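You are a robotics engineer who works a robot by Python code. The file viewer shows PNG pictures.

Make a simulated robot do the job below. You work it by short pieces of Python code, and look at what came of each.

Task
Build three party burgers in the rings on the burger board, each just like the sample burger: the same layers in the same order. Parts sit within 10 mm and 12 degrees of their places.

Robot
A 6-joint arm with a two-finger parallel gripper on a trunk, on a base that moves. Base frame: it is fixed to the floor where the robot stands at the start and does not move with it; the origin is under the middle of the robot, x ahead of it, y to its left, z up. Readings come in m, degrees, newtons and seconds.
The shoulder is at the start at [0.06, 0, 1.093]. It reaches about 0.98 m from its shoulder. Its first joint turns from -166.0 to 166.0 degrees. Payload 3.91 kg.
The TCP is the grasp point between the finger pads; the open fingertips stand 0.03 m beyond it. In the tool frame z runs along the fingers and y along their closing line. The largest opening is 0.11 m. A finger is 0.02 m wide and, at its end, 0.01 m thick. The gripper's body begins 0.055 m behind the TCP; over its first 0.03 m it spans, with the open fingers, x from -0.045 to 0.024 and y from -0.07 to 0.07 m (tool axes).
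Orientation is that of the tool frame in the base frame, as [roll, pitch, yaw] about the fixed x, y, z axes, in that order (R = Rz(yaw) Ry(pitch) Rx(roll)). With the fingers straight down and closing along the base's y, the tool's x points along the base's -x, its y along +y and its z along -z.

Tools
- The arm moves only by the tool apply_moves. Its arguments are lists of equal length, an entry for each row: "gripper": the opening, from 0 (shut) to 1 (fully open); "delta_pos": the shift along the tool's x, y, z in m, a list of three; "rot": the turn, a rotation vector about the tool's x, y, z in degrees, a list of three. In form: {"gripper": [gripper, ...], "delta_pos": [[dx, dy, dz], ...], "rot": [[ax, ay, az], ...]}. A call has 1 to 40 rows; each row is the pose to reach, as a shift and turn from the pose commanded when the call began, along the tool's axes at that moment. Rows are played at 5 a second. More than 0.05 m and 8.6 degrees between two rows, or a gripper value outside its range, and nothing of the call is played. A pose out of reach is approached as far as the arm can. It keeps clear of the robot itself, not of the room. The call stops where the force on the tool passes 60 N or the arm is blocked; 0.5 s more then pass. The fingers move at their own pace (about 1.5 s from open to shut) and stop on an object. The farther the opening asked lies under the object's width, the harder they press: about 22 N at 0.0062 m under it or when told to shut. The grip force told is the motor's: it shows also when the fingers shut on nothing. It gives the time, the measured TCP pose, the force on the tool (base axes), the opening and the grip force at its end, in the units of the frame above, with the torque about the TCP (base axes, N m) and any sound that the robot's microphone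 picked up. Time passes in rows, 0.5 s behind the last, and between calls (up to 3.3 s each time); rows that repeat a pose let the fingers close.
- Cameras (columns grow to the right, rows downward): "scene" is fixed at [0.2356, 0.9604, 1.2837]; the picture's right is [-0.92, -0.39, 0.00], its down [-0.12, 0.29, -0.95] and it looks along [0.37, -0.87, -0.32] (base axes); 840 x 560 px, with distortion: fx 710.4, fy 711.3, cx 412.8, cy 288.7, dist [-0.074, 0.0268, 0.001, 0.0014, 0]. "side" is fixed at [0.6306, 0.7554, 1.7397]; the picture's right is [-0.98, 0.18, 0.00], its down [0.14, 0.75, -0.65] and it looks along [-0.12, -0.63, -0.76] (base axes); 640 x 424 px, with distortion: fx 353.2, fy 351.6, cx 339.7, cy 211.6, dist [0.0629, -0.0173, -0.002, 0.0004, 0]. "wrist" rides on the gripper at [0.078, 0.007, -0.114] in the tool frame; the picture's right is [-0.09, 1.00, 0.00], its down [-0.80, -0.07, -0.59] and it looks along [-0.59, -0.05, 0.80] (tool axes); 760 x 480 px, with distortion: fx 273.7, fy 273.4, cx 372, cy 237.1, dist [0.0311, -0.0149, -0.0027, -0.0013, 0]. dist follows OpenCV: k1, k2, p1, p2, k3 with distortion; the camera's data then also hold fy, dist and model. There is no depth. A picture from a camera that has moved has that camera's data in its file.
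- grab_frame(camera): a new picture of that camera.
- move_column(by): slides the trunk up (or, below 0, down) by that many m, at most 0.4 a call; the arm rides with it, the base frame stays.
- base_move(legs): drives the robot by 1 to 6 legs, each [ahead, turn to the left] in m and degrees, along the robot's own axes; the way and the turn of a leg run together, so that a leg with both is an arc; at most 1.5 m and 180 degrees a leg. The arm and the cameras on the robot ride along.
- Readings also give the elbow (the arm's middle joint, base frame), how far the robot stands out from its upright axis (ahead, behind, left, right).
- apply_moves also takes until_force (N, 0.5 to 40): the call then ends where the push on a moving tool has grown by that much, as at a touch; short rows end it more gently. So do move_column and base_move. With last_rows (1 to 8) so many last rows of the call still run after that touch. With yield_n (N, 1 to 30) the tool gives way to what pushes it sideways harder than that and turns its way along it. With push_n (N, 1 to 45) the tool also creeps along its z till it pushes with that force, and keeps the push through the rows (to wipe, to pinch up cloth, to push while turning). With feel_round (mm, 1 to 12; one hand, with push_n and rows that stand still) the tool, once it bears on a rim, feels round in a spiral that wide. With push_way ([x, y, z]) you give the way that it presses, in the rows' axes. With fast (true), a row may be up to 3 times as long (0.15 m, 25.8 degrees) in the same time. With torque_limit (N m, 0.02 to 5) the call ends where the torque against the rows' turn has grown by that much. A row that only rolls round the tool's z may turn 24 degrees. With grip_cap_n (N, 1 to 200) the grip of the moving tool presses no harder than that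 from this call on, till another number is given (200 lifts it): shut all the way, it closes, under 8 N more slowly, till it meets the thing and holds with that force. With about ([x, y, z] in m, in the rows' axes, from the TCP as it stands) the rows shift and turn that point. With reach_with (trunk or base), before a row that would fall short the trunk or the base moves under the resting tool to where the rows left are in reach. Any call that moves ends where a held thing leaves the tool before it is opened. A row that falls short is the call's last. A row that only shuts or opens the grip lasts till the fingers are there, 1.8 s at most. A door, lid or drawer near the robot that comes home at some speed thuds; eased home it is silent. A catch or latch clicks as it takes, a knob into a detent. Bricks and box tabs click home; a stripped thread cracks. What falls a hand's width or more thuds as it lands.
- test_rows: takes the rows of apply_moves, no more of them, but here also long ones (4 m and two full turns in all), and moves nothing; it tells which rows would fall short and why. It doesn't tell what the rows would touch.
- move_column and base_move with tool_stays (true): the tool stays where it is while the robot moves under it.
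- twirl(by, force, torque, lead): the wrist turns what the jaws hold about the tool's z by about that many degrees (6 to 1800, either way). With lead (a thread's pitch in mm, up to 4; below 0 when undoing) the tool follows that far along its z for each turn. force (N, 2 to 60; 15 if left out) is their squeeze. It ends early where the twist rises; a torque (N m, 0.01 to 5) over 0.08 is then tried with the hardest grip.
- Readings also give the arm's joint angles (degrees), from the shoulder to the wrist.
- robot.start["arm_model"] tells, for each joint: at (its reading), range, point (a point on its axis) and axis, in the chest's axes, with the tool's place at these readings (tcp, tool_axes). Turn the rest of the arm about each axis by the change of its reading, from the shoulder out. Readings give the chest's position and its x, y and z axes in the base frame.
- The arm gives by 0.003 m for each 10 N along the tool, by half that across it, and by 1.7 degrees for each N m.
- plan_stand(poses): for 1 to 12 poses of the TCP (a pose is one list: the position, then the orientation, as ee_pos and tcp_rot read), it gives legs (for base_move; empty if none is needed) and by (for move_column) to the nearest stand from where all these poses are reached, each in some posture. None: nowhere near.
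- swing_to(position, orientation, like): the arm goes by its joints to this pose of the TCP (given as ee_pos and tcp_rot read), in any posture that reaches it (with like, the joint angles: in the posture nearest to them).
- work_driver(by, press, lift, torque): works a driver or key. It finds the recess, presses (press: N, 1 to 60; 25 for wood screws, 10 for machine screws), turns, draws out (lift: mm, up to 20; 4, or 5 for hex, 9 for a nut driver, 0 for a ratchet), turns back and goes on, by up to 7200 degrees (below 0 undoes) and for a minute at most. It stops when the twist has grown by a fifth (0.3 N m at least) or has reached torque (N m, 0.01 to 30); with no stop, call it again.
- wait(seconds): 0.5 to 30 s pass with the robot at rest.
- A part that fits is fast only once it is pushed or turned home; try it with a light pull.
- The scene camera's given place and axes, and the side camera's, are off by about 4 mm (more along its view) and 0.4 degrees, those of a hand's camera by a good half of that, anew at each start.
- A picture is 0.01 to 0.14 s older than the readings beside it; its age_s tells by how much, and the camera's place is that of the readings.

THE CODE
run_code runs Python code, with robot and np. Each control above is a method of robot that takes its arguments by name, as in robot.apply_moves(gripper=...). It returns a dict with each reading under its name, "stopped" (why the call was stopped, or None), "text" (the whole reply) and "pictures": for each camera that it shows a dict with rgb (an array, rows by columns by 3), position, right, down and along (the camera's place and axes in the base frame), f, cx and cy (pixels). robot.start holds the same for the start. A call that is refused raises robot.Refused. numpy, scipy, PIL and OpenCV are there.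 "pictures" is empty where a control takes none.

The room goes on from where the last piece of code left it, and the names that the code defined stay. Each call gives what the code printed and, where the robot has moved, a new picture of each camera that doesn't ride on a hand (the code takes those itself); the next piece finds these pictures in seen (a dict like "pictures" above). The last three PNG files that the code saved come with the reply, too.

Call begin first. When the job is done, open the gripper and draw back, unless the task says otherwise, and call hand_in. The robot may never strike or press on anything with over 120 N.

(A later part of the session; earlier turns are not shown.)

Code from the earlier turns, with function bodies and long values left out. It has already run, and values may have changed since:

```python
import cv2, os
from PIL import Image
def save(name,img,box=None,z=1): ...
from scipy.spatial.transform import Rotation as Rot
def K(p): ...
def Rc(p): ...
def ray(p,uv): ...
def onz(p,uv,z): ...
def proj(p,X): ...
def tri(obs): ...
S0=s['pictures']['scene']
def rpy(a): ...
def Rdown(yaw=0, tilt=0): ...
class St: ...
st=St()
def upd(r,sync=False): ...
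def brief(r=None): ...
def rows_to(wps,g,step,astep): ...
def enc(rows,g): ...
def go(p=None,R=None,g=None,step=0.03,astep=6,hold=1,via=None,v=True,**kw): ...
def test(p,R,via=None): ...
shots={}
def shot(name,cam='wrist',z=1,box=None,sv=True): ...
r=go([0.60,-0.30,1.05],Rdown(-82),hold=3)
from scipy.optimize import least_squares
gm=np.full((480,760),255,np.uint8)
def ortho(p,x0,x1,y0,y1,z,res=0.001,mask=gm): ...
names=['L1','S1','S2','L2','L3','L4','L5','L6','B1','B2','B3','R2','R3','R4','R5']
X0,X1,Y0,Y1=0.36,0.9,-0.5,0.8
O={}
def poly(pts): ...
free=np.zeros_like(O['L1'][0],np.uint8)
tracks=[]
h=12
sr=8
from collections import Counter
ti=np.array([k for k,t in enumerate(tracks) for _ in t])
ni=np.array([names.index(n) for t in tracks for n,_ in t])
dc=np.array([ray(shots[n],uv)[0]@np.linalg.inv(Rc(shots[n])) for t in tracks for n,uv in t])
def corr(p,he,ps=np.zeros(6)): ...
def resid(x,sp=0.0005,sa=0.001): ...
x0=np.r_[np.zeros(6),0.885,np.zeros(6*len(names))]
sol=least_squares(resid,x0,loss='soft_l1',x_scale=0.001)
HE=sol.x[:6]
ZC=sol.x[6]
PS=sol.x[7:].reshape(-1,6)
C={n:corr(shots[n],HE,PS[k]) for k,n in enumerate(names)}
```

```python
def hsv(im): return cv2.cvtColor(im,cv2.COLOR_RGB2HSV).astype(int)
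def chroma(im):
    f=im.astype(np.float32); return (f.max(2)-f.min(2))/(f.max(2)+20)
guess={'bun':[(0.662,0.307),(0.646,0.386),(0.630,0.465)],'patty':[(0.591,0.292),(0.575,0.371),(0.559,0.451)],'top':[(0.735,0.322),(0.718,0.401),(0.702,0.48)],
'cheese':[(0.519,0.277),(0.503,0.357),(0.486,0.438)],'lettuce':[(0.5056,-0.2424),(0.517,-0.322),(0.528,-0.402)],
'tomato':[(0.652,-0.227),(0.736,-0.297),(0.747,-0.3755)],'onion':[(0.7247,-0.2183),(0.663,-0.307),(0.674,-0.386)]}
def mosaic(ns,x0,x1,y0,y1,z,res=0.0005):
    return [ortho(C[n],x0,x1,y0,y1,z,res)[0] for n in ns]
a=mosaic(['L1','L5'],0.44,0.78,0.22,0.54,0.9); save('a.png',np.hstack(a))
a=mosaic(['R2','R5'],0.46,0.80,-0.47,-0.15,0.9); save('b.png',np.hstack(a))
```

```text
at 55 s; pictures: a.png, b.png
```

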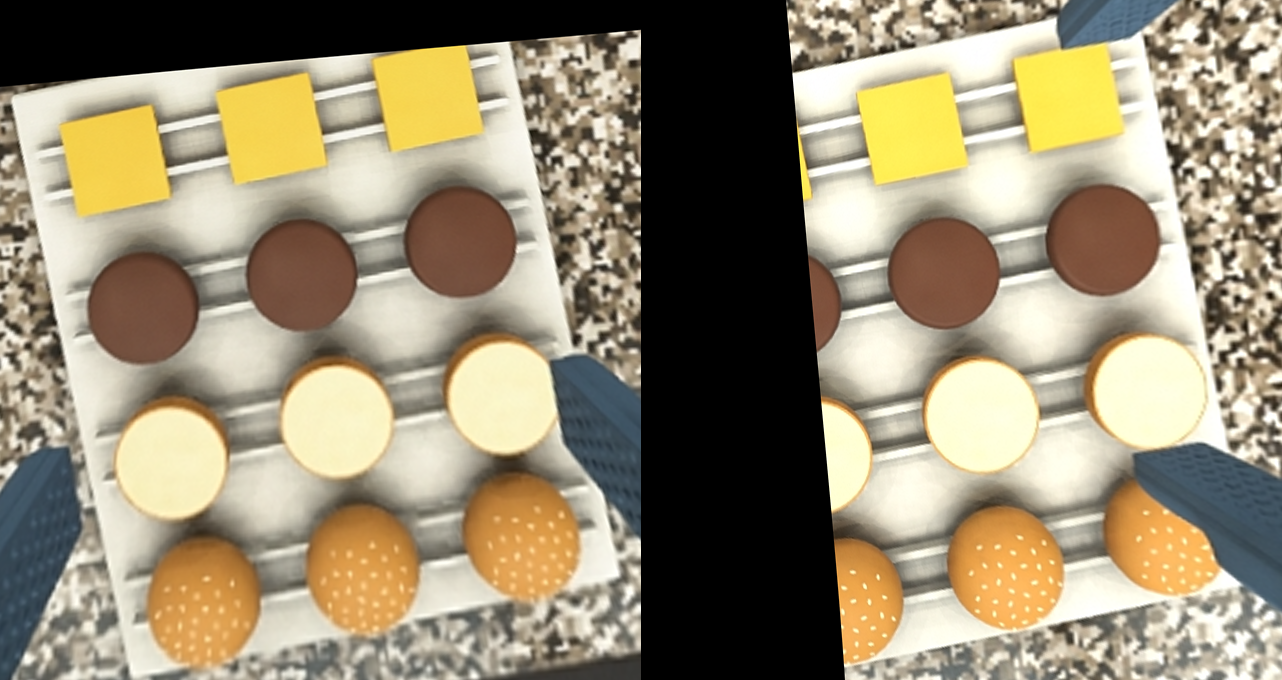

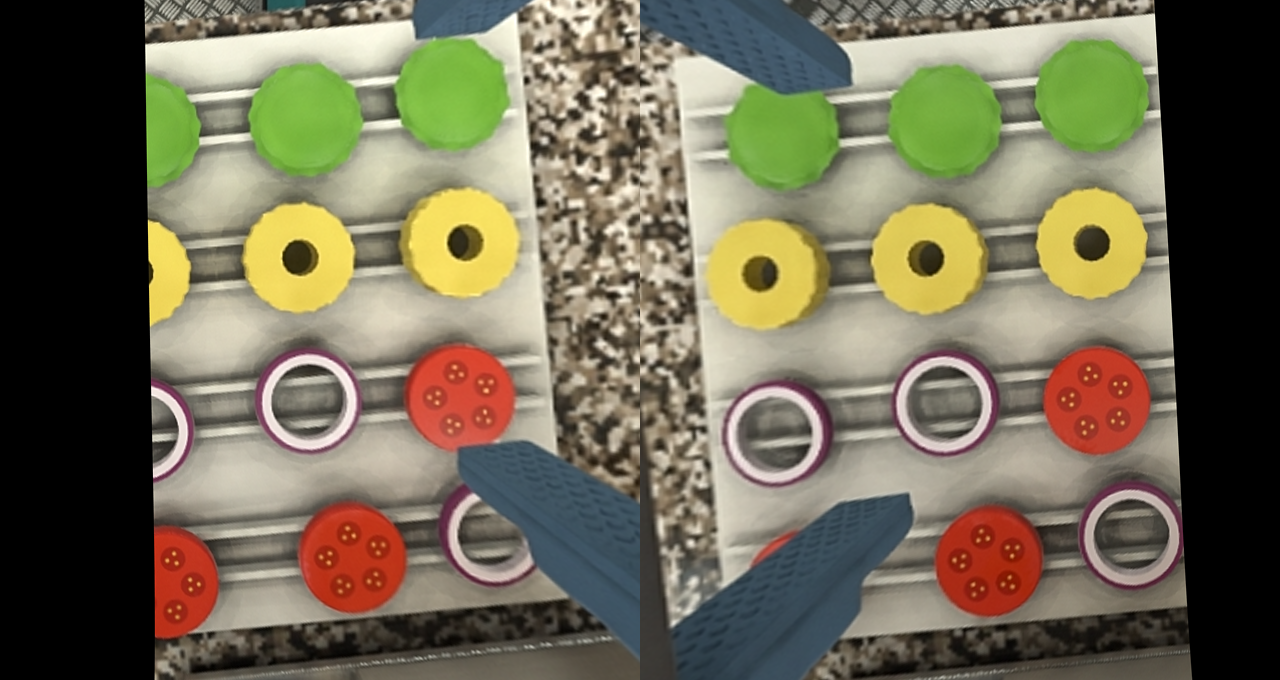

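```python
from scipy.ndimage import map_coordinates
def feat(kind,im):
    f=im.astype(np.float32);R,G,B=f[...,0],f[...,1],f[...,2]
    if kind=='lettuce': return G-B
    if kind in('tomato','patty','onion'): return (R-G)
    if kind=='buntop': return B
    return R-B
def outline(p,kind,c,z,r,n=72,win=0.007,mask=gm):
    F=feat(kind,p['rgb']);out=[]
    rs=np.arange(r-win,r+win,0.0002)
    for a in np.arange(n)*2*np.pi/n:
        uv=proj(p,np.c_[c[0]+rs*np.cos(a),c[1]+rs*np.sin(a),np.full_like(rs,z)])
        if uv.min()<2 or uv[:,0].max()>p['rgb'].shape[1]-3 or uv[:,1].max()>p['rgb'].shape[0]-3: continue
        if mask is not None and mask[uv[:,1].astype(int),uv[:,0].astype(int)].min()==0: continue
        v=map_coordinates(F,[uv[:,1],uv[:,0]],order=1)
        g=cv2.GaussianBlur(v.reshape(-1,1),(1,0),sigmaX=0.1,sigmaY=2.5).ravel(); d=np.gradient(g); k=d[3:-3].argmin()+3
        if d[k]>-1: continue
        out.append(uv[k])
    return np.array(out)
def fitcyl(kind,c,views,r0,z0,z1,fixz=False,win=0.007):
    x=np.array([c[0],c[1],r0,z0,z1])
    for it in range(2):
        O_=[];D_=[];used=[]
        for n in views:
            p=C[n]
            if np.linalg.norm(p['position']-[x[0],x[1],z0])>0.4 or (np.array([x[0],x[1],z0])-p['position'])@p['along']<0.1: continue
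            uv=outline(p,kind,x[:2],(x[3]+x[4])/2,x[2],win=win)
            if len(uv)<25: continue
            D_.append(ray(p,uv));O_.append(np.tile(p['position'],(len(uv),1)));used.append(n)
        o=np.vstack(O_);d=np.vstack(D_)
        def f(x):
            za,zb=(z0,z1) if fixz else x[3:5]
            A=o[:,:2]+d[:,:2]*((za-o[:,2])/d[:,2])[:,None]-x[:2];B=o[:,:2]+d[:,:2]*((zb-o[:,2])/d[:,2])[:,None]-x[:2]
            t=np.clip(-(A*(B-A)).sum(1)/(((B-A)**2).sum(1)+1e-12),0,1)
            return np.r_[(np.linalg.norm(A+(B-A)*t[:,None],axis=1)-x[2])/0.0004,(x[3]-z0)/0.01,(x[4]-z1)/0.01]
        so=least_squares(f,x,loss='cauchy',x_scale=0.001);x=so.x
    return x,np.median(np.abs(so.fun))*0.4,used
Lv=['L1','L2','L3','L4','L5','L6','S1','B2','B3'];Rv=['R2','R3','R4','R5','B1','B2']
fit={}
for k,vs,r0,z0,z1 in [('bun',Lv,0.027,0.895,0.907),('patty',Lv,0.027,0.898,0.904),('top',Lv,0.027,0.898,0.908),('lettuce',Rv,0.027,0.896,0.899),('tomato',Rv,0.026,0.895,0.902),('onion',Rv,0.026,0.895,0.9)]:
    fit[k]=[]
    for c in guess[k]:
        x,e,u=fitcyl(k,c,vs,r0,z0,z1); fit[k].append(x); print(k,x,round(e,2),u)
```

```text
bun [0.6656 0.3071 0.0278 0.901  0.9107] 0.19 ['L1', 'L2', 'L3', 'L4', 'L5', 'L6']
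bun [0.6453 0.3875 0.0276 0.9012 0.9115] 0.15 ['L1', 'L2', 'L3', 'L4', 'L5', 'L6', 'S1']
bun [0.6336 0.4681 0.0276 0.9016 0.9118] 0.19 ['L1', 'L2', 'L3', 'L5', 'S1']
patty [0.5929 0.292  0.0271 0.9004 0.9046] 0.21 ['L1', 'L3', 'L4', 'L6']
patty [0.5765 0.3706 0.0272 0.9008 0.9048] 0.16 ['L1', 'L4', 'L5', 'L6']
patty [0.5601 0.4489 0.0272 0.9012 0.9049] 0.15 ['L1', 'L2', 'L4', 'L5']
top [0.7378 0.3224 0.0274 0.8975 0.9083] 0.23 ['L2', 'L3', 'L5', 'L6', 'S1']
top [0.7212 0.4008 0.0273 0.898  0.9087] 0.24 ['L1', 'L2', 'L3', 'L5', 'L6', 'S1']
top [0.705  0.4792 0.0273 0.8981 0.9087] 0.25 ['L1', 'L2', 'L3', 'L5', 'S1']
lettuce [ 0.5068 -0.2438  0.0282  0.8987  0.8987] 0.39 ['R2', 'R3', 'R5', 'B2']
lettuce [ 0.5198 -0.3175  0.0282  0.8995  0.8995] 0.33 ['R2', 'R3', 'R5']
lettuce [ 0.5258 -0.3989  0.0283  0.8993  0.8993] 0.36 ['R2', 'R3', 'R5']
tomato [ 0.6523 -0.2347  0.0175  0.8846  0.9076] 1.18 ['R2', 'R3', 'R4', 'R5']
tomato [ 0.7381 -0.2949  0.026   0.8994  0.9044] 0.34 ['R2', 'R4', 'R5']
tomato [ 0.7485 -0.3893  0.0281  0.9038  0.904 ] 0.24 ['R2', 'R4']
onion [ 0.7257 -0.2249  0.0255  0.8985  0.9048] 0.35 ['R2', 'R4', 'R5']
onion [ 0.6601 -0.3167  0.026   0.8999  0.9042] 0.25 ['R2', 'R3', 'R4', 'R5']
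Traceback (most recent call last):
  File "code14", line 44, in <module>
    x,e,u=fitcyl(k,c,vs,r0,z0,z1); fit[k].append(x); print(k,x,round(e,2),u)
          ~~~~~~^^^^^^^^^^^^^^^^^
  File "code14", line 31, in fitcyl
    o=np.vstack(O_);d=np.vstack(D_)
ValueError: need at least one array to concatenate
at 55 s; pictures: none, as the robot has not moved
```

```python
guess['tomato']=[(0.659,-0.240),(0.740,-0.294),(0.751,-0.388)];guess['onion']=[(0.727,-0.224),(0.661,-0.316),(0.676,-0.401)]
for k,vs,r0,z0,z1 in [('tomato',Rv,0.026,0.897,0.904),('onion',Rv,0.026,0.897,0.903)]:
    fit[k]=[]
    for c in guess[k]:
        x,e,u=fitcyl(k,c,vs,r0,z0,z1,win=0.005); fit[k].append(x); print(k,x,round(e,2),u)
# rings
def ringpts(p,c,z,r):
    F=cv2.cvtColor(p['rgb'],cv2.COLOR_RGB2GRAY).astype(np.float32);out=[];rs=np.arange(r-0.007,r+0.007,0.0002)
    for a in np.arange(72)*np.pi/36:
        uv=proj(p,np.c_[c[0]+rs*np.cos(a),c[1]+rs*np.sin(a),np.full_like(rs,z)])
        if uv.min()<2 or uv[:,0].max()>757 or uv[:,1].max()>477 or gm[uv[:,1].astype(int),uv[:,0].astype(int)].min()==0: continue
        v=cv2.GaussianBlur(map_coordinates(F,[uv[:,1],uv[:,0]],order=1).reshape(-1,1),(1,0),sigmaX=0.1,sigmaY=3).ravel()
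        out.append(uv[v.argmin()])
    return np.array(out)
rings=[]
for c in [(0.4868,0.123),(0.4968,0.0295),(0.5067,-0.0646)]:
    o=[];d=[];u=[]
    for n in ['B1','B2','B3','L4','L6']:
        if (np.r_[c,0.895]-C[n]['position'])@C[n]['along']<0.1: continue
        uv=ringpts(C[n],c,0.895,0.036)
        if len(uv)>20: d.append(ray(C[n],uv));o.append(np.tile(C[n]['position'],(len(uv),1)));u.append(n)
    o=np.vstack(o);d=np.vstack(d)
    so=least_squares(lambda x:(np.linalg.norm(o[:,:2]+d[:,:2]*((x[3]-o[:,2])/d[:,2])[:,None]-x[:2],axis=1)-x[2])/0.0003,[*c,0.036,0.895],loss='cauchy',x_scale=0.001)
    rings.append(so.x);print('ring',so.x,np.median(abs(so.fun))*0.3,u)
# cheese
def sq(p,c,z):
    im,m,_=ortho(p,c[0]-0.04,c[0]+0.04,c[1]-0.04,c[1]+0.04,z,0.0002)
    F=feat('c',im);M=((F>90)&(m>0)).astype(np.uint8)
    n,lab=cv2.connectedComponents(M);M=(lab==lab[200,200]).astype(np.uint8)
    cs,_=cv2.findContours(M,cv2.RETR_EXTERNAL,cv2.CHAIN_APPROX_NONE);(a,b),(w_,h_),an=cv2.minAreaRect(cs[0])
    return np.array([c[0]-0.04+b*0.0002,c[1]-0.04+a*0.0002,w_*0.0002,h_*0.0002,(-an)%90])
for c in guess['cheese']:
    for n in ['L1','L4','L5','L6']: print(n,sq(C[n],c,0.8985))
    print()
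# sample cheese corners
print('sample',tri([(C['S2'],(760-(760-proj(shots['S2'],[0.66,0.6435,0.98])[0][0]-70)//1-1-323/7+0.5,480-(480-proj(shots['S2'],[0.66,0.6435,0.98])[0][1]-60)//1-1-510/7+0.5)),(C['L1'],(628,227.5)),(C['L4'],(662,321.5))]))
print(onz(C['S2'],[(402,218.5),(342.5,227.5)],0.980), onz(S0,[(36,500),(100.5,479)],0.983))
```

```text
tomato [ 0.6588 -0.2412  0.0261  0.8984  0.904 ] 0.27 ['R2', 'R3', 'R4', 'R5']
tomato [ 0.738  -0.2949  0.026   0.8994  0.9045] 0.37 ['R2', 'R4', 'R5']
tomato [ 0.7487 -0.389   0.0278  0.903   0.904 ] 0.24 ['R2', 'R4']
onion [ 0.7257 -0.2248  0.0255  0.8987  0.9048] 0.32 ['R2', 'R4', 'R5']
onion [ 0.6601 -0.3167  0.026   0.8999  0.9041] 0.29 ['R2', 'R3', 'R4', 'R5']
onion [ 0.6751 -0.3998  0.0259  0.9013  0.905 ] 0.23 ['R2', 'R4', 'R5']
ring [0.4891 0.123  0.0359 0.8959] 0.08035610156650885 ['B1', 'B2', 'B3', 'L4']
ring [0.4991 0.0285 0.0359 0.896 ] 0.061806607309918694 ['B1', 'B2', 'B3']
ring [ 0.5091 -0.0657  0.0359  0.896 ] 0.06824498217831988 ['B1', 'B2', 'B3']
L1 [ 0.5203  0.2771  0.0483  0.0487 11.7934]
L4 [ 0.5203  0.277   0.0486  0.0489 11.7251]
L5 [0.519  0.2769 0.08   0.0798 0.    ]
L6 [ 0.5202  0.2771  0.0485  0.0488 11.6434]

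L1 [ 0.504   0.3556  0.0483  0.0487 11.6336]
L4 [ 0.504   0.3555  0.0486  0.0486 11.7683]
L5 [ 0.5038  0.3556  0.0488  0.0485 11.7683]
L6 [ 0.504   0.3554  0.0485  0.0484 11.7251]

L1 [ 0.4876  0.4339  0.0484  0.0485 11.6593]
L4 [ 0.4876  0.4339  0.0486  0.049  11.7683]
L5 [ 0.4875  0.4339  0.0489  0.0492 11.441 ]
L6 [0.486  0.4379 0.08   0.0798 0.    ]

sample (array([0.6307, 0.6406, 0.9781]), [[1.7, 0.4], [-1.0, 0.1], [-0.9, 0.3]])
[[0.6262 0.6357 0.98  ]
 [0.6697 0.6143 0.98  ]] [[0.65   0.6756 0.983 ]
 [0.6275 0.636  0.983 ]]
at 55 s; pictures: none, as the robot has not moved
```

```python
G=lambda w_: w_/0.11
r=go([0.499,0.0285,0.96],Rdown(6),g=G(0.066),via=[([0.52,-0.1,1.04],Rdown(6))],hold=2)
r=go([0.499,0.0285,0.931],hold=2)
shot('T0',z=2)
def down(dz,F=2.5,step=0.0005,**kw):
    return go(st.p-[0,0,dz],step=step,hold=1,until_force=F,**kw)
r=down(0.010); print(r['text'])
r=robot.wait(seconds=1); brief(r)
```

```text
t 60.0 pos [0.4999, 0.0283, 0.9615] rot [179.8, 0.0, -173.8] F [-0.4, 0.3, -0.8] w 0.0661 gf 0.0 stop None 
t 60.9 pos [0.5018, 0.0275, 0.931] rot [179.8, 0.0, -173.8] F [0.4, 1.2, 0.1] w 0.0661 gf 0.0 stop None 
t 64.1 pos [0.5015, 0.0274, 0.9264] rot [179.9, 0.0, -173.8] F [-0.2, 0.9, 0.5] w 0.066 gf 0.0 stop stopped in row 14: the force on the tool changed by as much as was asked; the commanded pose now lies on the row's line, as far along as the tool got 
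clock: 64.1
ee_pos: [0.5015, 0.0274, 0.9264]
tcp_rot: [179.9, 0.0, -173.8]
force: [-0.2, 0.9, 0.5]
wrist_torque: [-0.02, 0.02, -0.03]
gripper_width: 0.066
grip_force: 0.0
joint angles: [-4.5, 19.9, 0.0, 137.0, 0.1, 23.1, -1.7]
elbow: [0.3193, 0.0138, 1.4569]
joints allow a turn about the tool's z of: [170.0, -170.0]
trunk travel left (down, up): [-0.518, 0.092]
robot x, y, heading: [0.0919, 0.0017, 0.1]
stands out: [0.459, 0.26, 0.263, 0.263]
chest position: [0.0898, 0.0006, 1.0937]
chest axes: [[1.0, 0.0, -0.0001], [0.0, 1.0, 0.0], [0.0001, 0.0, 1.0]]
stopped in row 14: the force on the tool changed by as much as was asked; the commanded pose now lies on the row's line, as far along as the tool got
t 65.1 pos [0.5015, 0.0274, 0.9264] rot [179.9, 0.0, -173.8] F [-0.9, 0.1, 0.2] w 0.0661 gf 0.0 stop None
at 65 s; pictures: scene, side, T0.png
```

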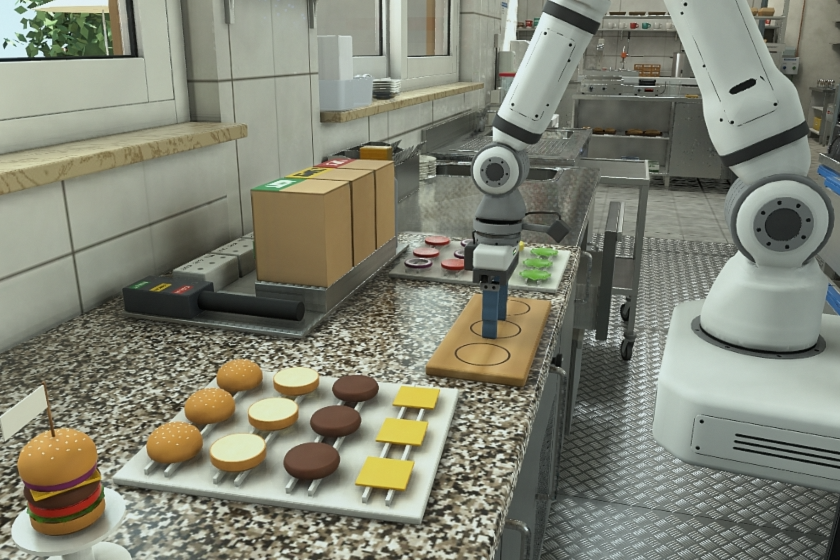

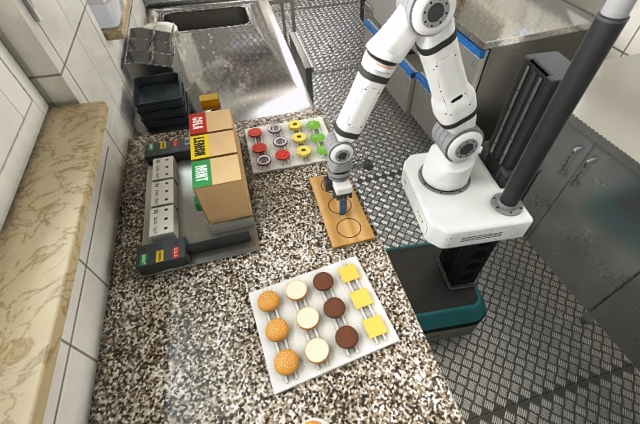

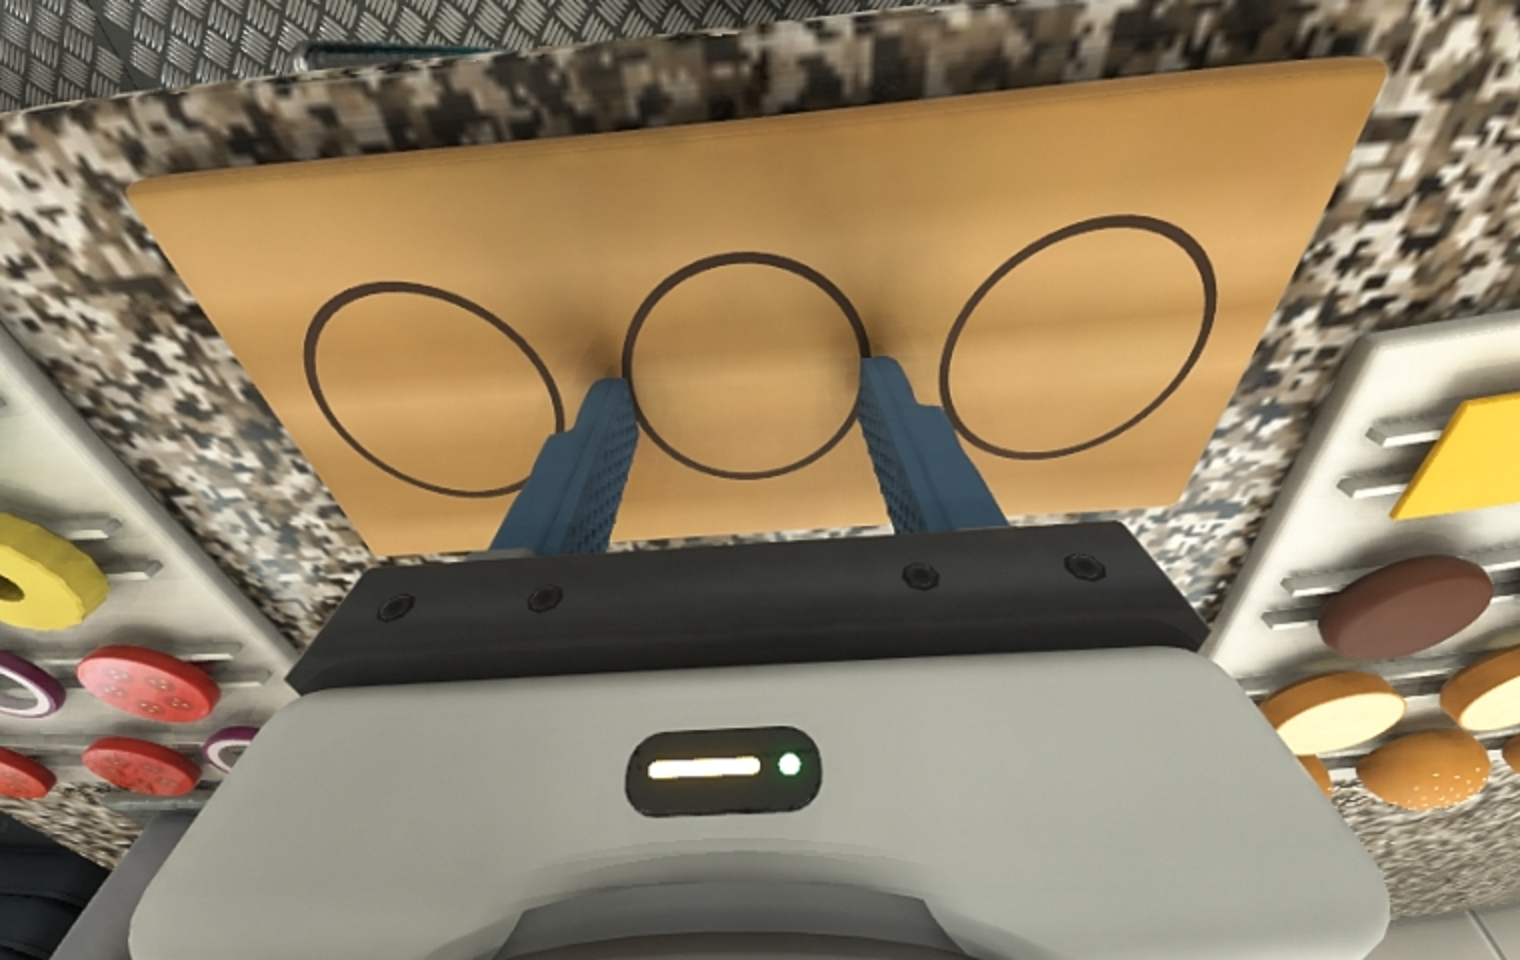

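```python
st.R=Rdown(6.1)
r=go([0.50,0.0285,1.0],Rdown(6),hold=2)
# granite map for localising later shots
acc=np.zeros(free.shape,np.float32);wt=np.zeros_like(acc)
for n in names:
    if n in('R5',): continue
    im,m,d=ortho(C[n],X0,X1,Y0,Y1,ZC);g=cv2.cvtColor(im,cv2.COLOR_RGB2GRAY).astype(np.float32)
    hp=cv2.GaussianBlur(g,(0,0),1.0)-cv2.GaussianBlur(g,(0,0),5)
    w_=(cv2.erode(m,np.ones((9,9),np.uint8))>0)*(0.25/d)**8*(d<0.46)
    acc+=hp*w_;wt+=w_
MAP=(acc/np.maximum(wt,1e-9)).astype(np.float32)
def locate(p,v=False):
    q=corr(p,HE)
    im,m,d=ortho(q,X0,X1,Y0,Y1,ZC);g=cv2.cvtColor(im,cv2.COLOR_RGB2GRAY).astype(np.float32)
    hp=cv2.GaussianBlur(g,(0,0),1.0)-cv2.GaussianBlur(g,(0,0),5);ok=(m>0)&(d<0.4);h=9;sr=5;W=[];U=[]
    for i in range(h+sr,free.shape[0]-h-sr,12):
        for j in range(h+sr,free.shape[1]-h-sr,12):
            if not(ok[i,j] and free[i,j] and wt[i,j]>0) or not ok[i-h-sr:i+h+sr+1,j-h-sr:j+h+sr+1].all(): continue
            c=cv2.matchTemplate(hp[i-h-sr:i+h+sr+1,j-h-sr:j+h+sr+1],MAP[i-h:i+h+1,j-h:j+h+1],cv2.TM_CCOEFF_NORMED)
            a,b=np.unravel_index(c.argmax(),c.shape)
            if c[a,b]<0.8 or a in(0,2*sr) or b in(0,2*sr): continue
            da=0.5*(c[a-1,b]-c[a+1,b])/(c[a-1,b]-2*c[a,b]+c[a+1,b]);db=0.5*(c[a,b-1]-c[a,b+1])/(c[a,b-1]-2*c[a,b]+c[a,b+1])
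            P=np.array([X0+i/1000,Y0+j/1000,ZC]);W.append(P);U.append(P+np.array([a+da-sr,b+db-sr,0])/1000)
    if len(W)<8:
        if v: print('locate: few',len(W))
        q['true']=p['ee'].copy();q['n']=len(W);return q
    W=np.array(W);dd=(np.array(U)-q['position'])@np.linalg.inv(Rc(q))
    def f(ps):
        qq=corr(p,HE,ps);d=dd@Rc(qq);X=qq['position'][:2]+d[:,:2]*((ZC-qq['position'][2])/d[:,2])[:,None]
        return np.r_[((X-W[:,:2])/0.0002).ravel(),ps[:3]/0.0007,ps[3:]/0.001]
    so=least_squares(f,np.zeros(6),loss='soft_l1',x_scale=0.001)
    q=corr(p,HE,so.x);q['true']=p['ee']+so.x[:3];q['n']=len(W)
    if v: print('locate n',len(W),'d mm',np.round(so.x[:3]*1000,2),np.round(np.degrees(so.x[3:]),2),'res',round(np.median(abs(so.fun))*0.2,2))
    return q
C['T0']=locate(shots['T0'],True);C['R5']=locate(shots['R5'],True)
def fitbox(c,views,half=0.024,ang=11.7):
    o=[];d=[]
    for n in views:
        p=C[n];F=feat('c',p['rgb']);uvs=[]
        for k in range(4):
            a=np.radians(ang+90*k);nn=np.array([np.cos(a),np.sin(a),0]);tt=np.array([-nn[1],nn[0],0])
            for t in np.linspace(-0.018,0.018,13):
                rs=np.arange(half-0.005,half+0.005,0.0002)
                P=np.r_[c,0.8985]+tt*t+rs[:,None]*nn
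                if (P[0]-p['position'])@p['along']<0.08: continue
                uv=proj(p,P)
                if uv.min()<2 or uv[:,0].max()>757 or uv[:,1].max()>477 or gm[uv[:,1].astype(int),uv[:,0].astype(int)].min()==0: continue
                v=map_coordinates(F,[uv[:,1],uv[:,0]],order=1);m=(v[:5].mean()+v[-5:].mean())/2
                if v[0]-v[-1]<60: continue
                k_=np.argmax(v<m);w_=(v[k_-1]-m)/(v[k_-1]-v[k_]);uvs.append(uv[k_-1]*(1-w_)+uv[k_]*w_)
        if len(uvs)>1: d.append(ray(p,uvs));o.append(np.tile(p['position'],(len(uvs),1)))
    o=np.vstack(o);d=np.vstack(d)
    def f(x):
        a=np.radians(x[2]);Rm=np.array([[np.cos(a),np.sin(a)],[-np.sin(a),np.cos(a)]])
        e=[np.abs((o[:,:2]+d[:,:2]*((z-o[:,2])/d[:,2])[:,None]-x[:2])@Rm.T).max(1) for z in x[4:6]]
        return (np.minimum(*e)-x[3])/0.0002
    so=least_squares(f,[*c,ang,half,0.897,0.9],loss='cauchy',x_scale=[.001,.001,1,.001,.001,.001]);return so.x,np.median(abs(so.fun))*0.2
for c in [(0.5203,0.277),(0.504,0.3555),(0.4876,0.4339)]: print(fitbox(c,['L1','L2','L4','L5','L6','B2','B3','T0']))
save('a.png',shots['T0']['rgb'],(640,160,760,350),7)
save('b.png',shots['B2']['rgb'],(0,30,200,310),4)
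save('c.png',shots['T0']['rgb'],(260,150,500,290),6)
```

```text
t 66.3 pos [0.4998, 0.0292, 0.9982] rot [179.8, 0.0, -173.8] F [-0.3, -0.7, -0.5] w 0.0661 gf 0.0 stop None 
locate n 36 d mm [-0.44 -0.57  1.09] [-0.03 -0.   -0.01] res 0.04
locate: few 0
(array([ 0.5202,  0.2772, 11.7614,  0.0239,  0.8977,  0.8993]), np.float64(0.058988851470952175))
(array([ 0.5039,  0.3555, 11.7912,  0.024 ,  0.898 ,  0.8992]), np.float64(0.05595126953092042))
(array([ 0.4876,  0.4339, 11.7647,  0.024 ,  0.8977,  0.8991]), np.float64(0.050477464907692365))
at 66 s; pictures: scene, side, a.png, b.png, c.png
```

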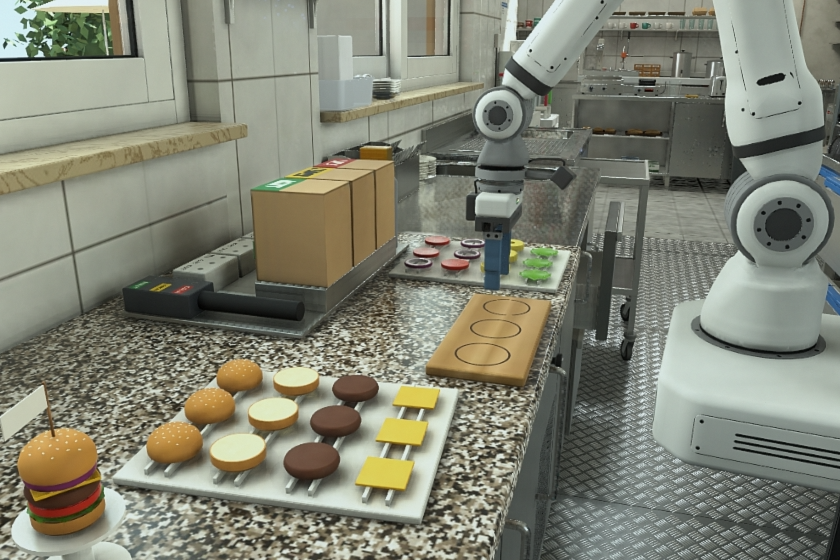

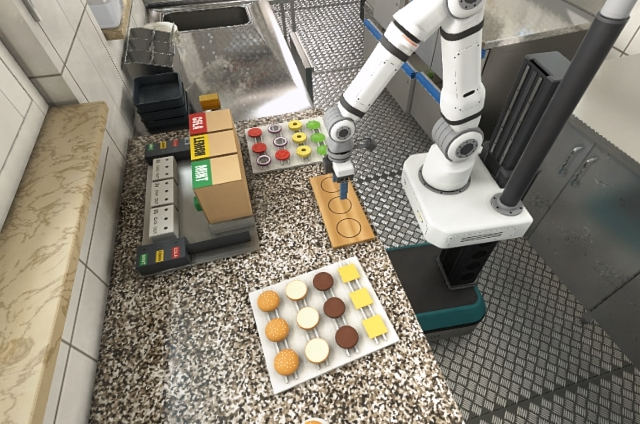

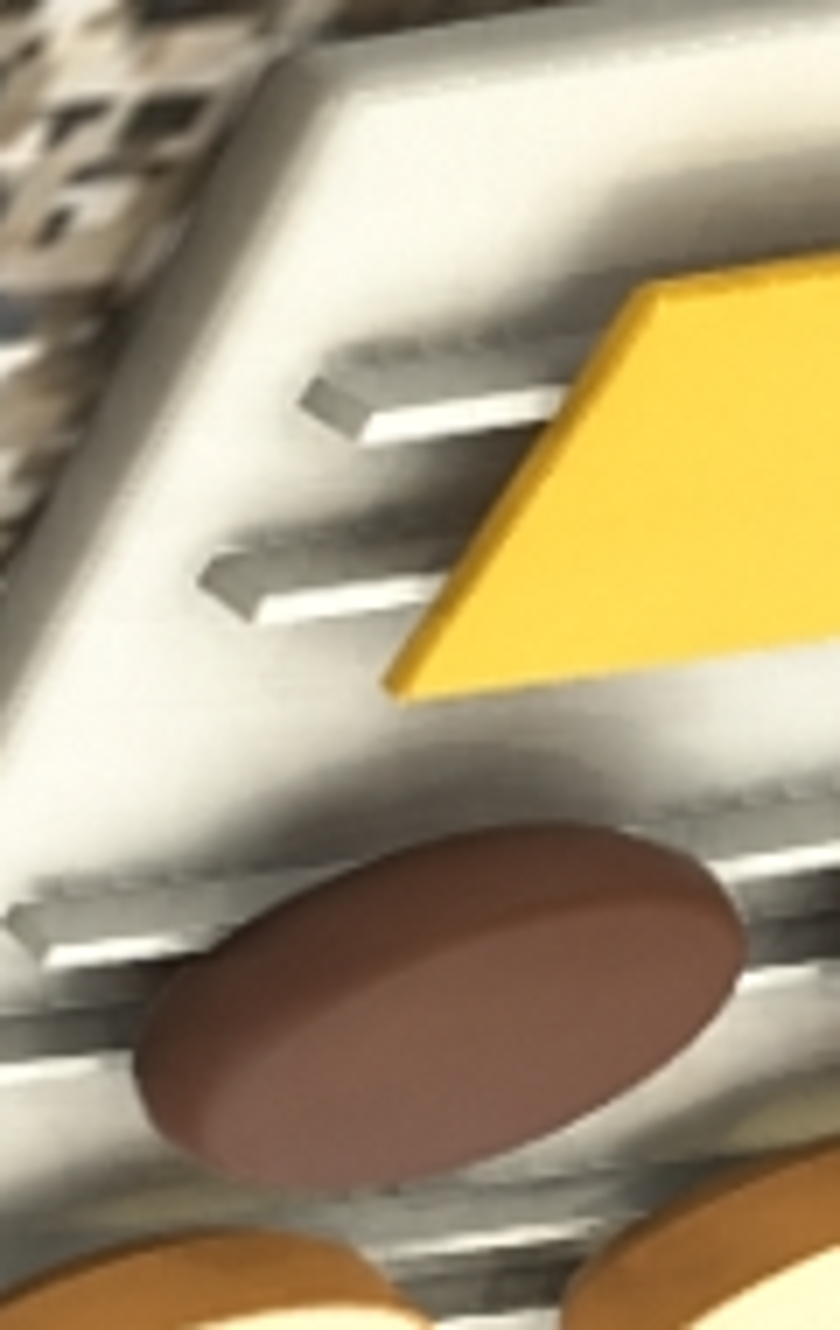

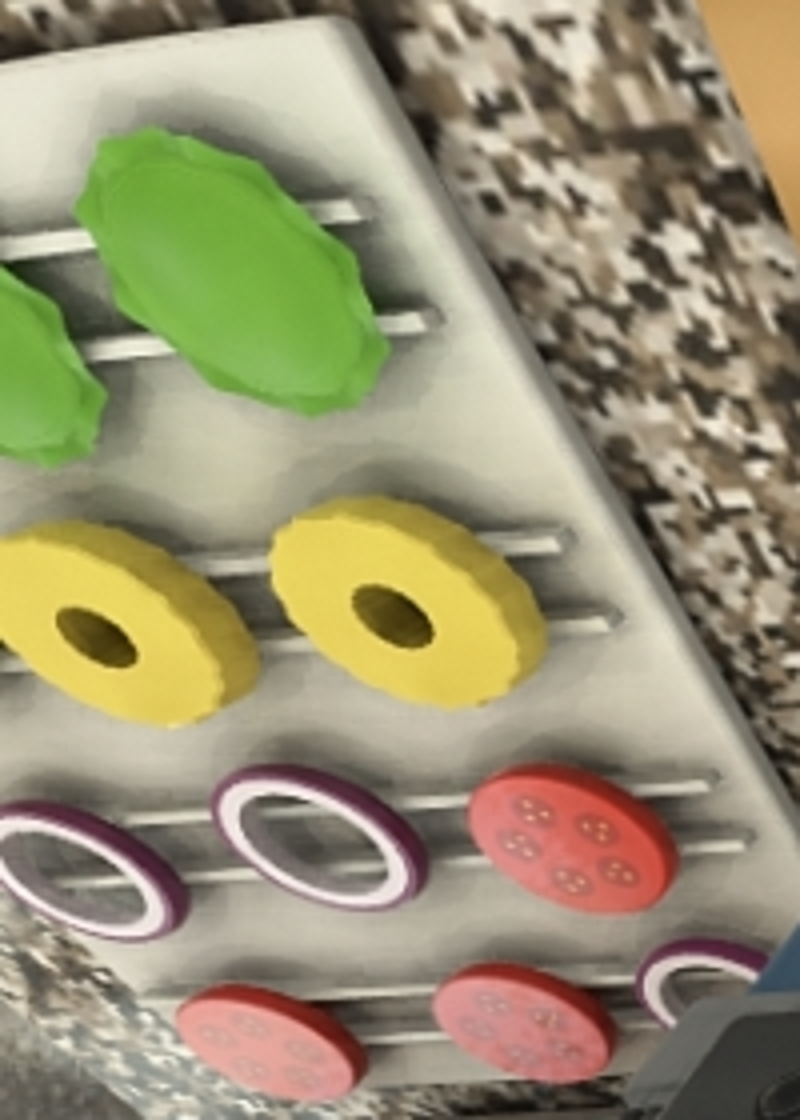

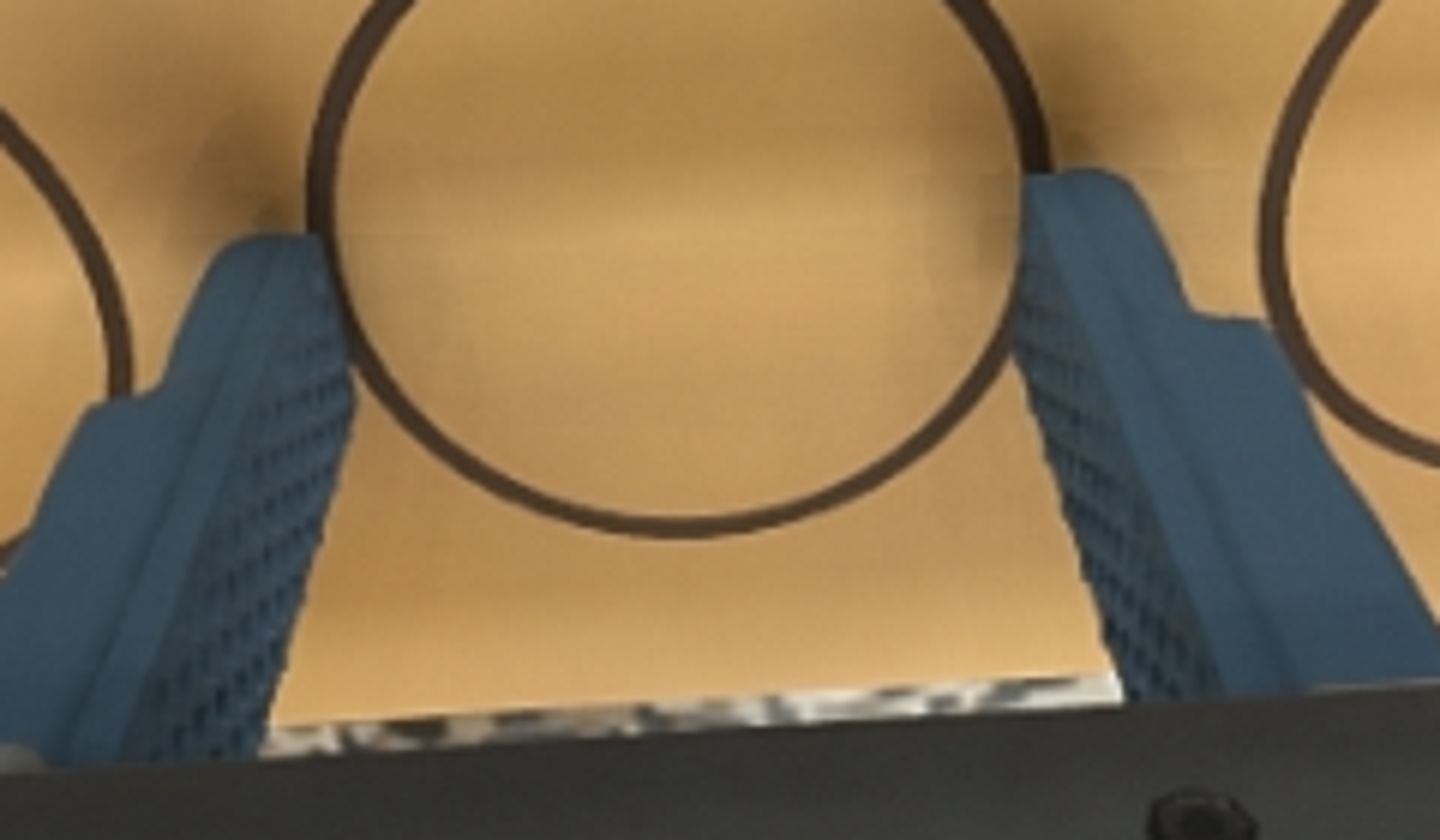

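```python
TIP=0.030;SAFE=1.025;RAIL=0.897;BOARD=0.896
def fix(name='tmp',sv=False,v=True,**kw):
    p=shot(name,sv=sv,**kw);q=locate(p);C[name]=q
    if v: print('  fix',name,'n',q['n'],'true',q['true'],'true-belief mm',np.round((q['true']-st.p)*1000,1))
    if np.linalg.norm(q['true']-st.p)<0.006: st.p=q['true'].copy()
    else: raise RuntimeError('pose far from belief')
    return q
def guarded(p,F=3,step=0.002,hold=2):
    p=np.array(p,float);R=st.R;p0=st.p.copy()
    r=go(p,step=step,hold=hold,until_force=F,v=False)
    if r['stopped']:
        z=r['ee_pos'][2];t=np.clip((p0[2]-z)/max(p0[2]-p[2],1e-6),0,1);st.p=np.r_[(p0+(p-p0)*t)[:2],z];st.R=R
    return r
def travel(xy,yaw,z,g=None):
    via=[]
    if st.p[2]<SAFE-0.002: via.append(([st.p[0],st.p[1],SAFE],st.R))
    via.append(([xy[0],xy[1],SAFE],Rdown(yaw)))
    r=go([xy[0],xy[1],z],Rdown(yaw),g=g,via=via,step=0.025,hold=2,v=False)
    if r['stopped']: raise RuntimeError(r['stopped'])
    return r
def grip(N=5):
    r=go(g=0.0,hold=0,grip_cap_n=N,v=False)
    r=go(g=0.0,hold=3,v=False)
    print('  grip w',r['gripper_width'],'gf',r['grip_force'],'F',r['force'])
    return r
def approach(xy,yaw,top,ow,name):
    travel(xy,yaw,top+TIP+0.010,g=G(ow))
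    fix(name)
    go([xy[0],xy[1],top+TIP+0.004],step=0.003,hold=2,v=False)
    return fix(name)
def crop(name,z=4): save(name+'.png',shots[name]['rgb'],(230,90,530,290),z)
b=fit['bun'][0]
approach(b[:2],11.7,0.912,0.066,'a');crop('a')
```

```text
fix a n 146 true [0.6651 0.3089 0.9519] true-belief mm [-0.5  1.8 -0.1]
  fix a n 137 true [0.6658 0.3065 0.9454] true-belief mm [ 0.2 -0.6 -0.6]
at 72 s; pictures: scene, side, a.png
```

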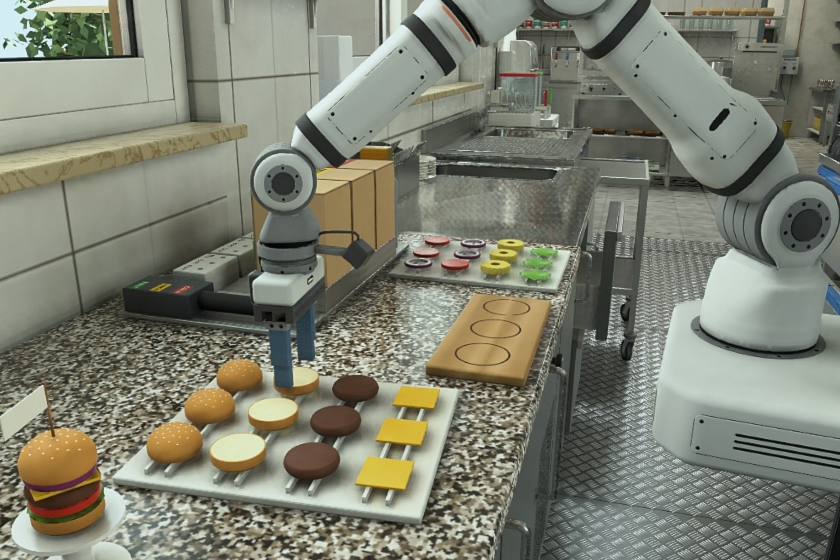

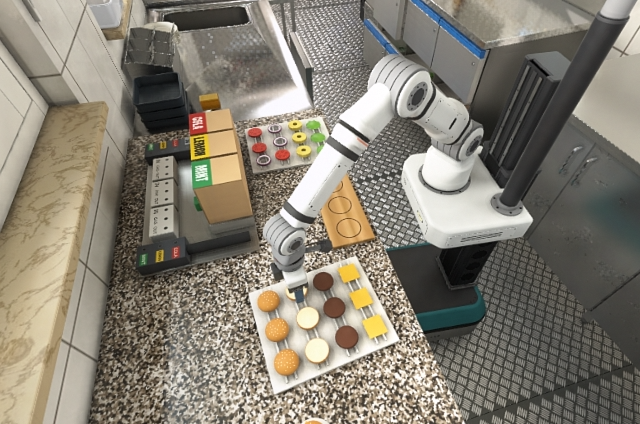

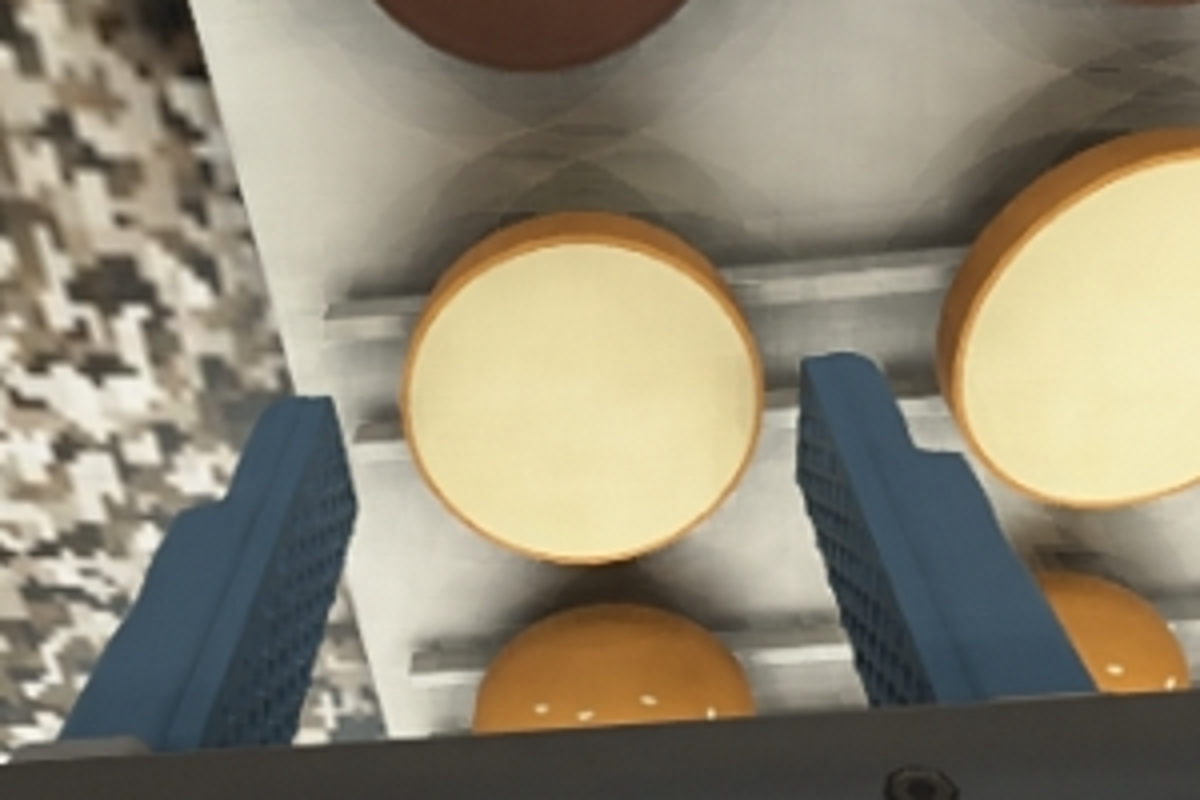

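```python
def overlay(name,circles=(),w_=None,box=(230,90,530,290),z=4,out=None):
    q=C[name];im=np.array(Image.fromarray(q['rgb']).crop(box).resize(((box[2]-box[0])*z,(box[3]-box[1])*z),Image.BICUBIC))
    def pl(P,col):
        uv=(proj(q,P)+0.5-box[:2])*z-0.5;cv2.polylines(im,[np.round(uv*16).astype(np.int32)],True,col,1,cv2.LINE_AA,4)
    if w_:
        for s_ in(-1,1):
            pl(q['true']+q['R'].apply([[-.01,s_*w_/2,.03],[.01,s_*w_/2,.03],[.01,s_*(w_/2+.01),.03],[-.01,s_*(w_/2+.01),.03]]),(255,0,255))
    a=np.linspace(0,2*np.pi,60)
    for x,y,r_,zz in circles: pl(np.c_[x+r_*np.cos(a),y+r_*np.sin(a),np.full(60,zz)],(0,255,255))
    Image.fromarray(im).save((out or name)+'.png')
overlay('a',[(b[0],b[1],b[2],0.911)],0.0661)
```

```text
at 72 s; pictures: a.png
```

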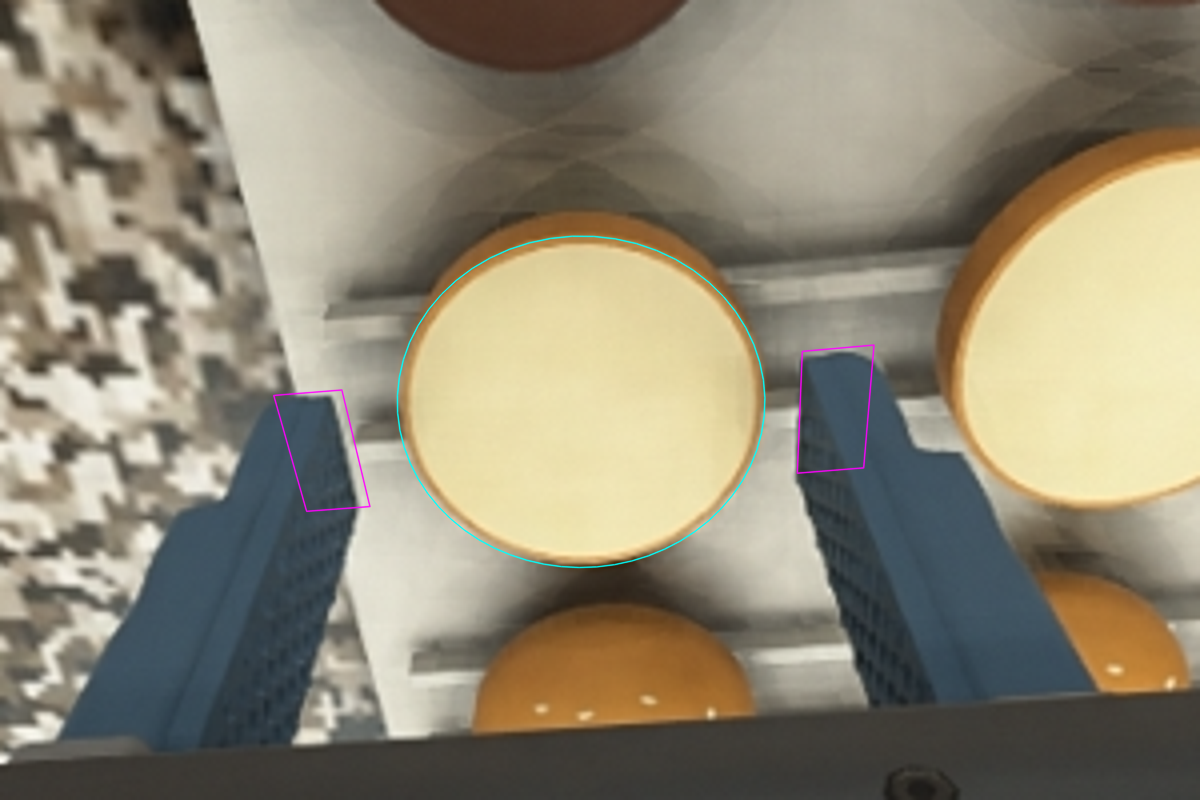

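```python
r=guarded([b[0],b[1],RAIL+0.002+TIP]);brief(r)
q=fix('b'); zg=q['true'][2]
r=grip(5)
go(st.p+[0,0,0.02],step=0.005,hold=1)
q=fix('c');crop('c')
```

```text
t 74.3 pos [0.6645, 0.3065, 0.9287] rot [-179.7, -0.2, -168.4] F [-0.3, -1.4, 0.1] w 0.0661 gf 0.1 stop None 
  fix b n 109 true [0.664  0.3058 0.9299] true-belief mm [-1.6 -1.3  0.9]
  grip w 0.0543 gf 5.7 F [-0.2, 0.9, 0.7]
t 78.0 pos [0.6643, 0.3067, 0.9488] rot [-179.7, -0.3, -168.4] F [0.1, 0.0, 0.1] w 0.0543 gf 5.7 stop None 
  fix c n 141 true [0.6642 0.3072 0.9491] true-belief mm [ 0.2  1.4 -0.8]
at 78 s; pictures: scene, side, c.png
```

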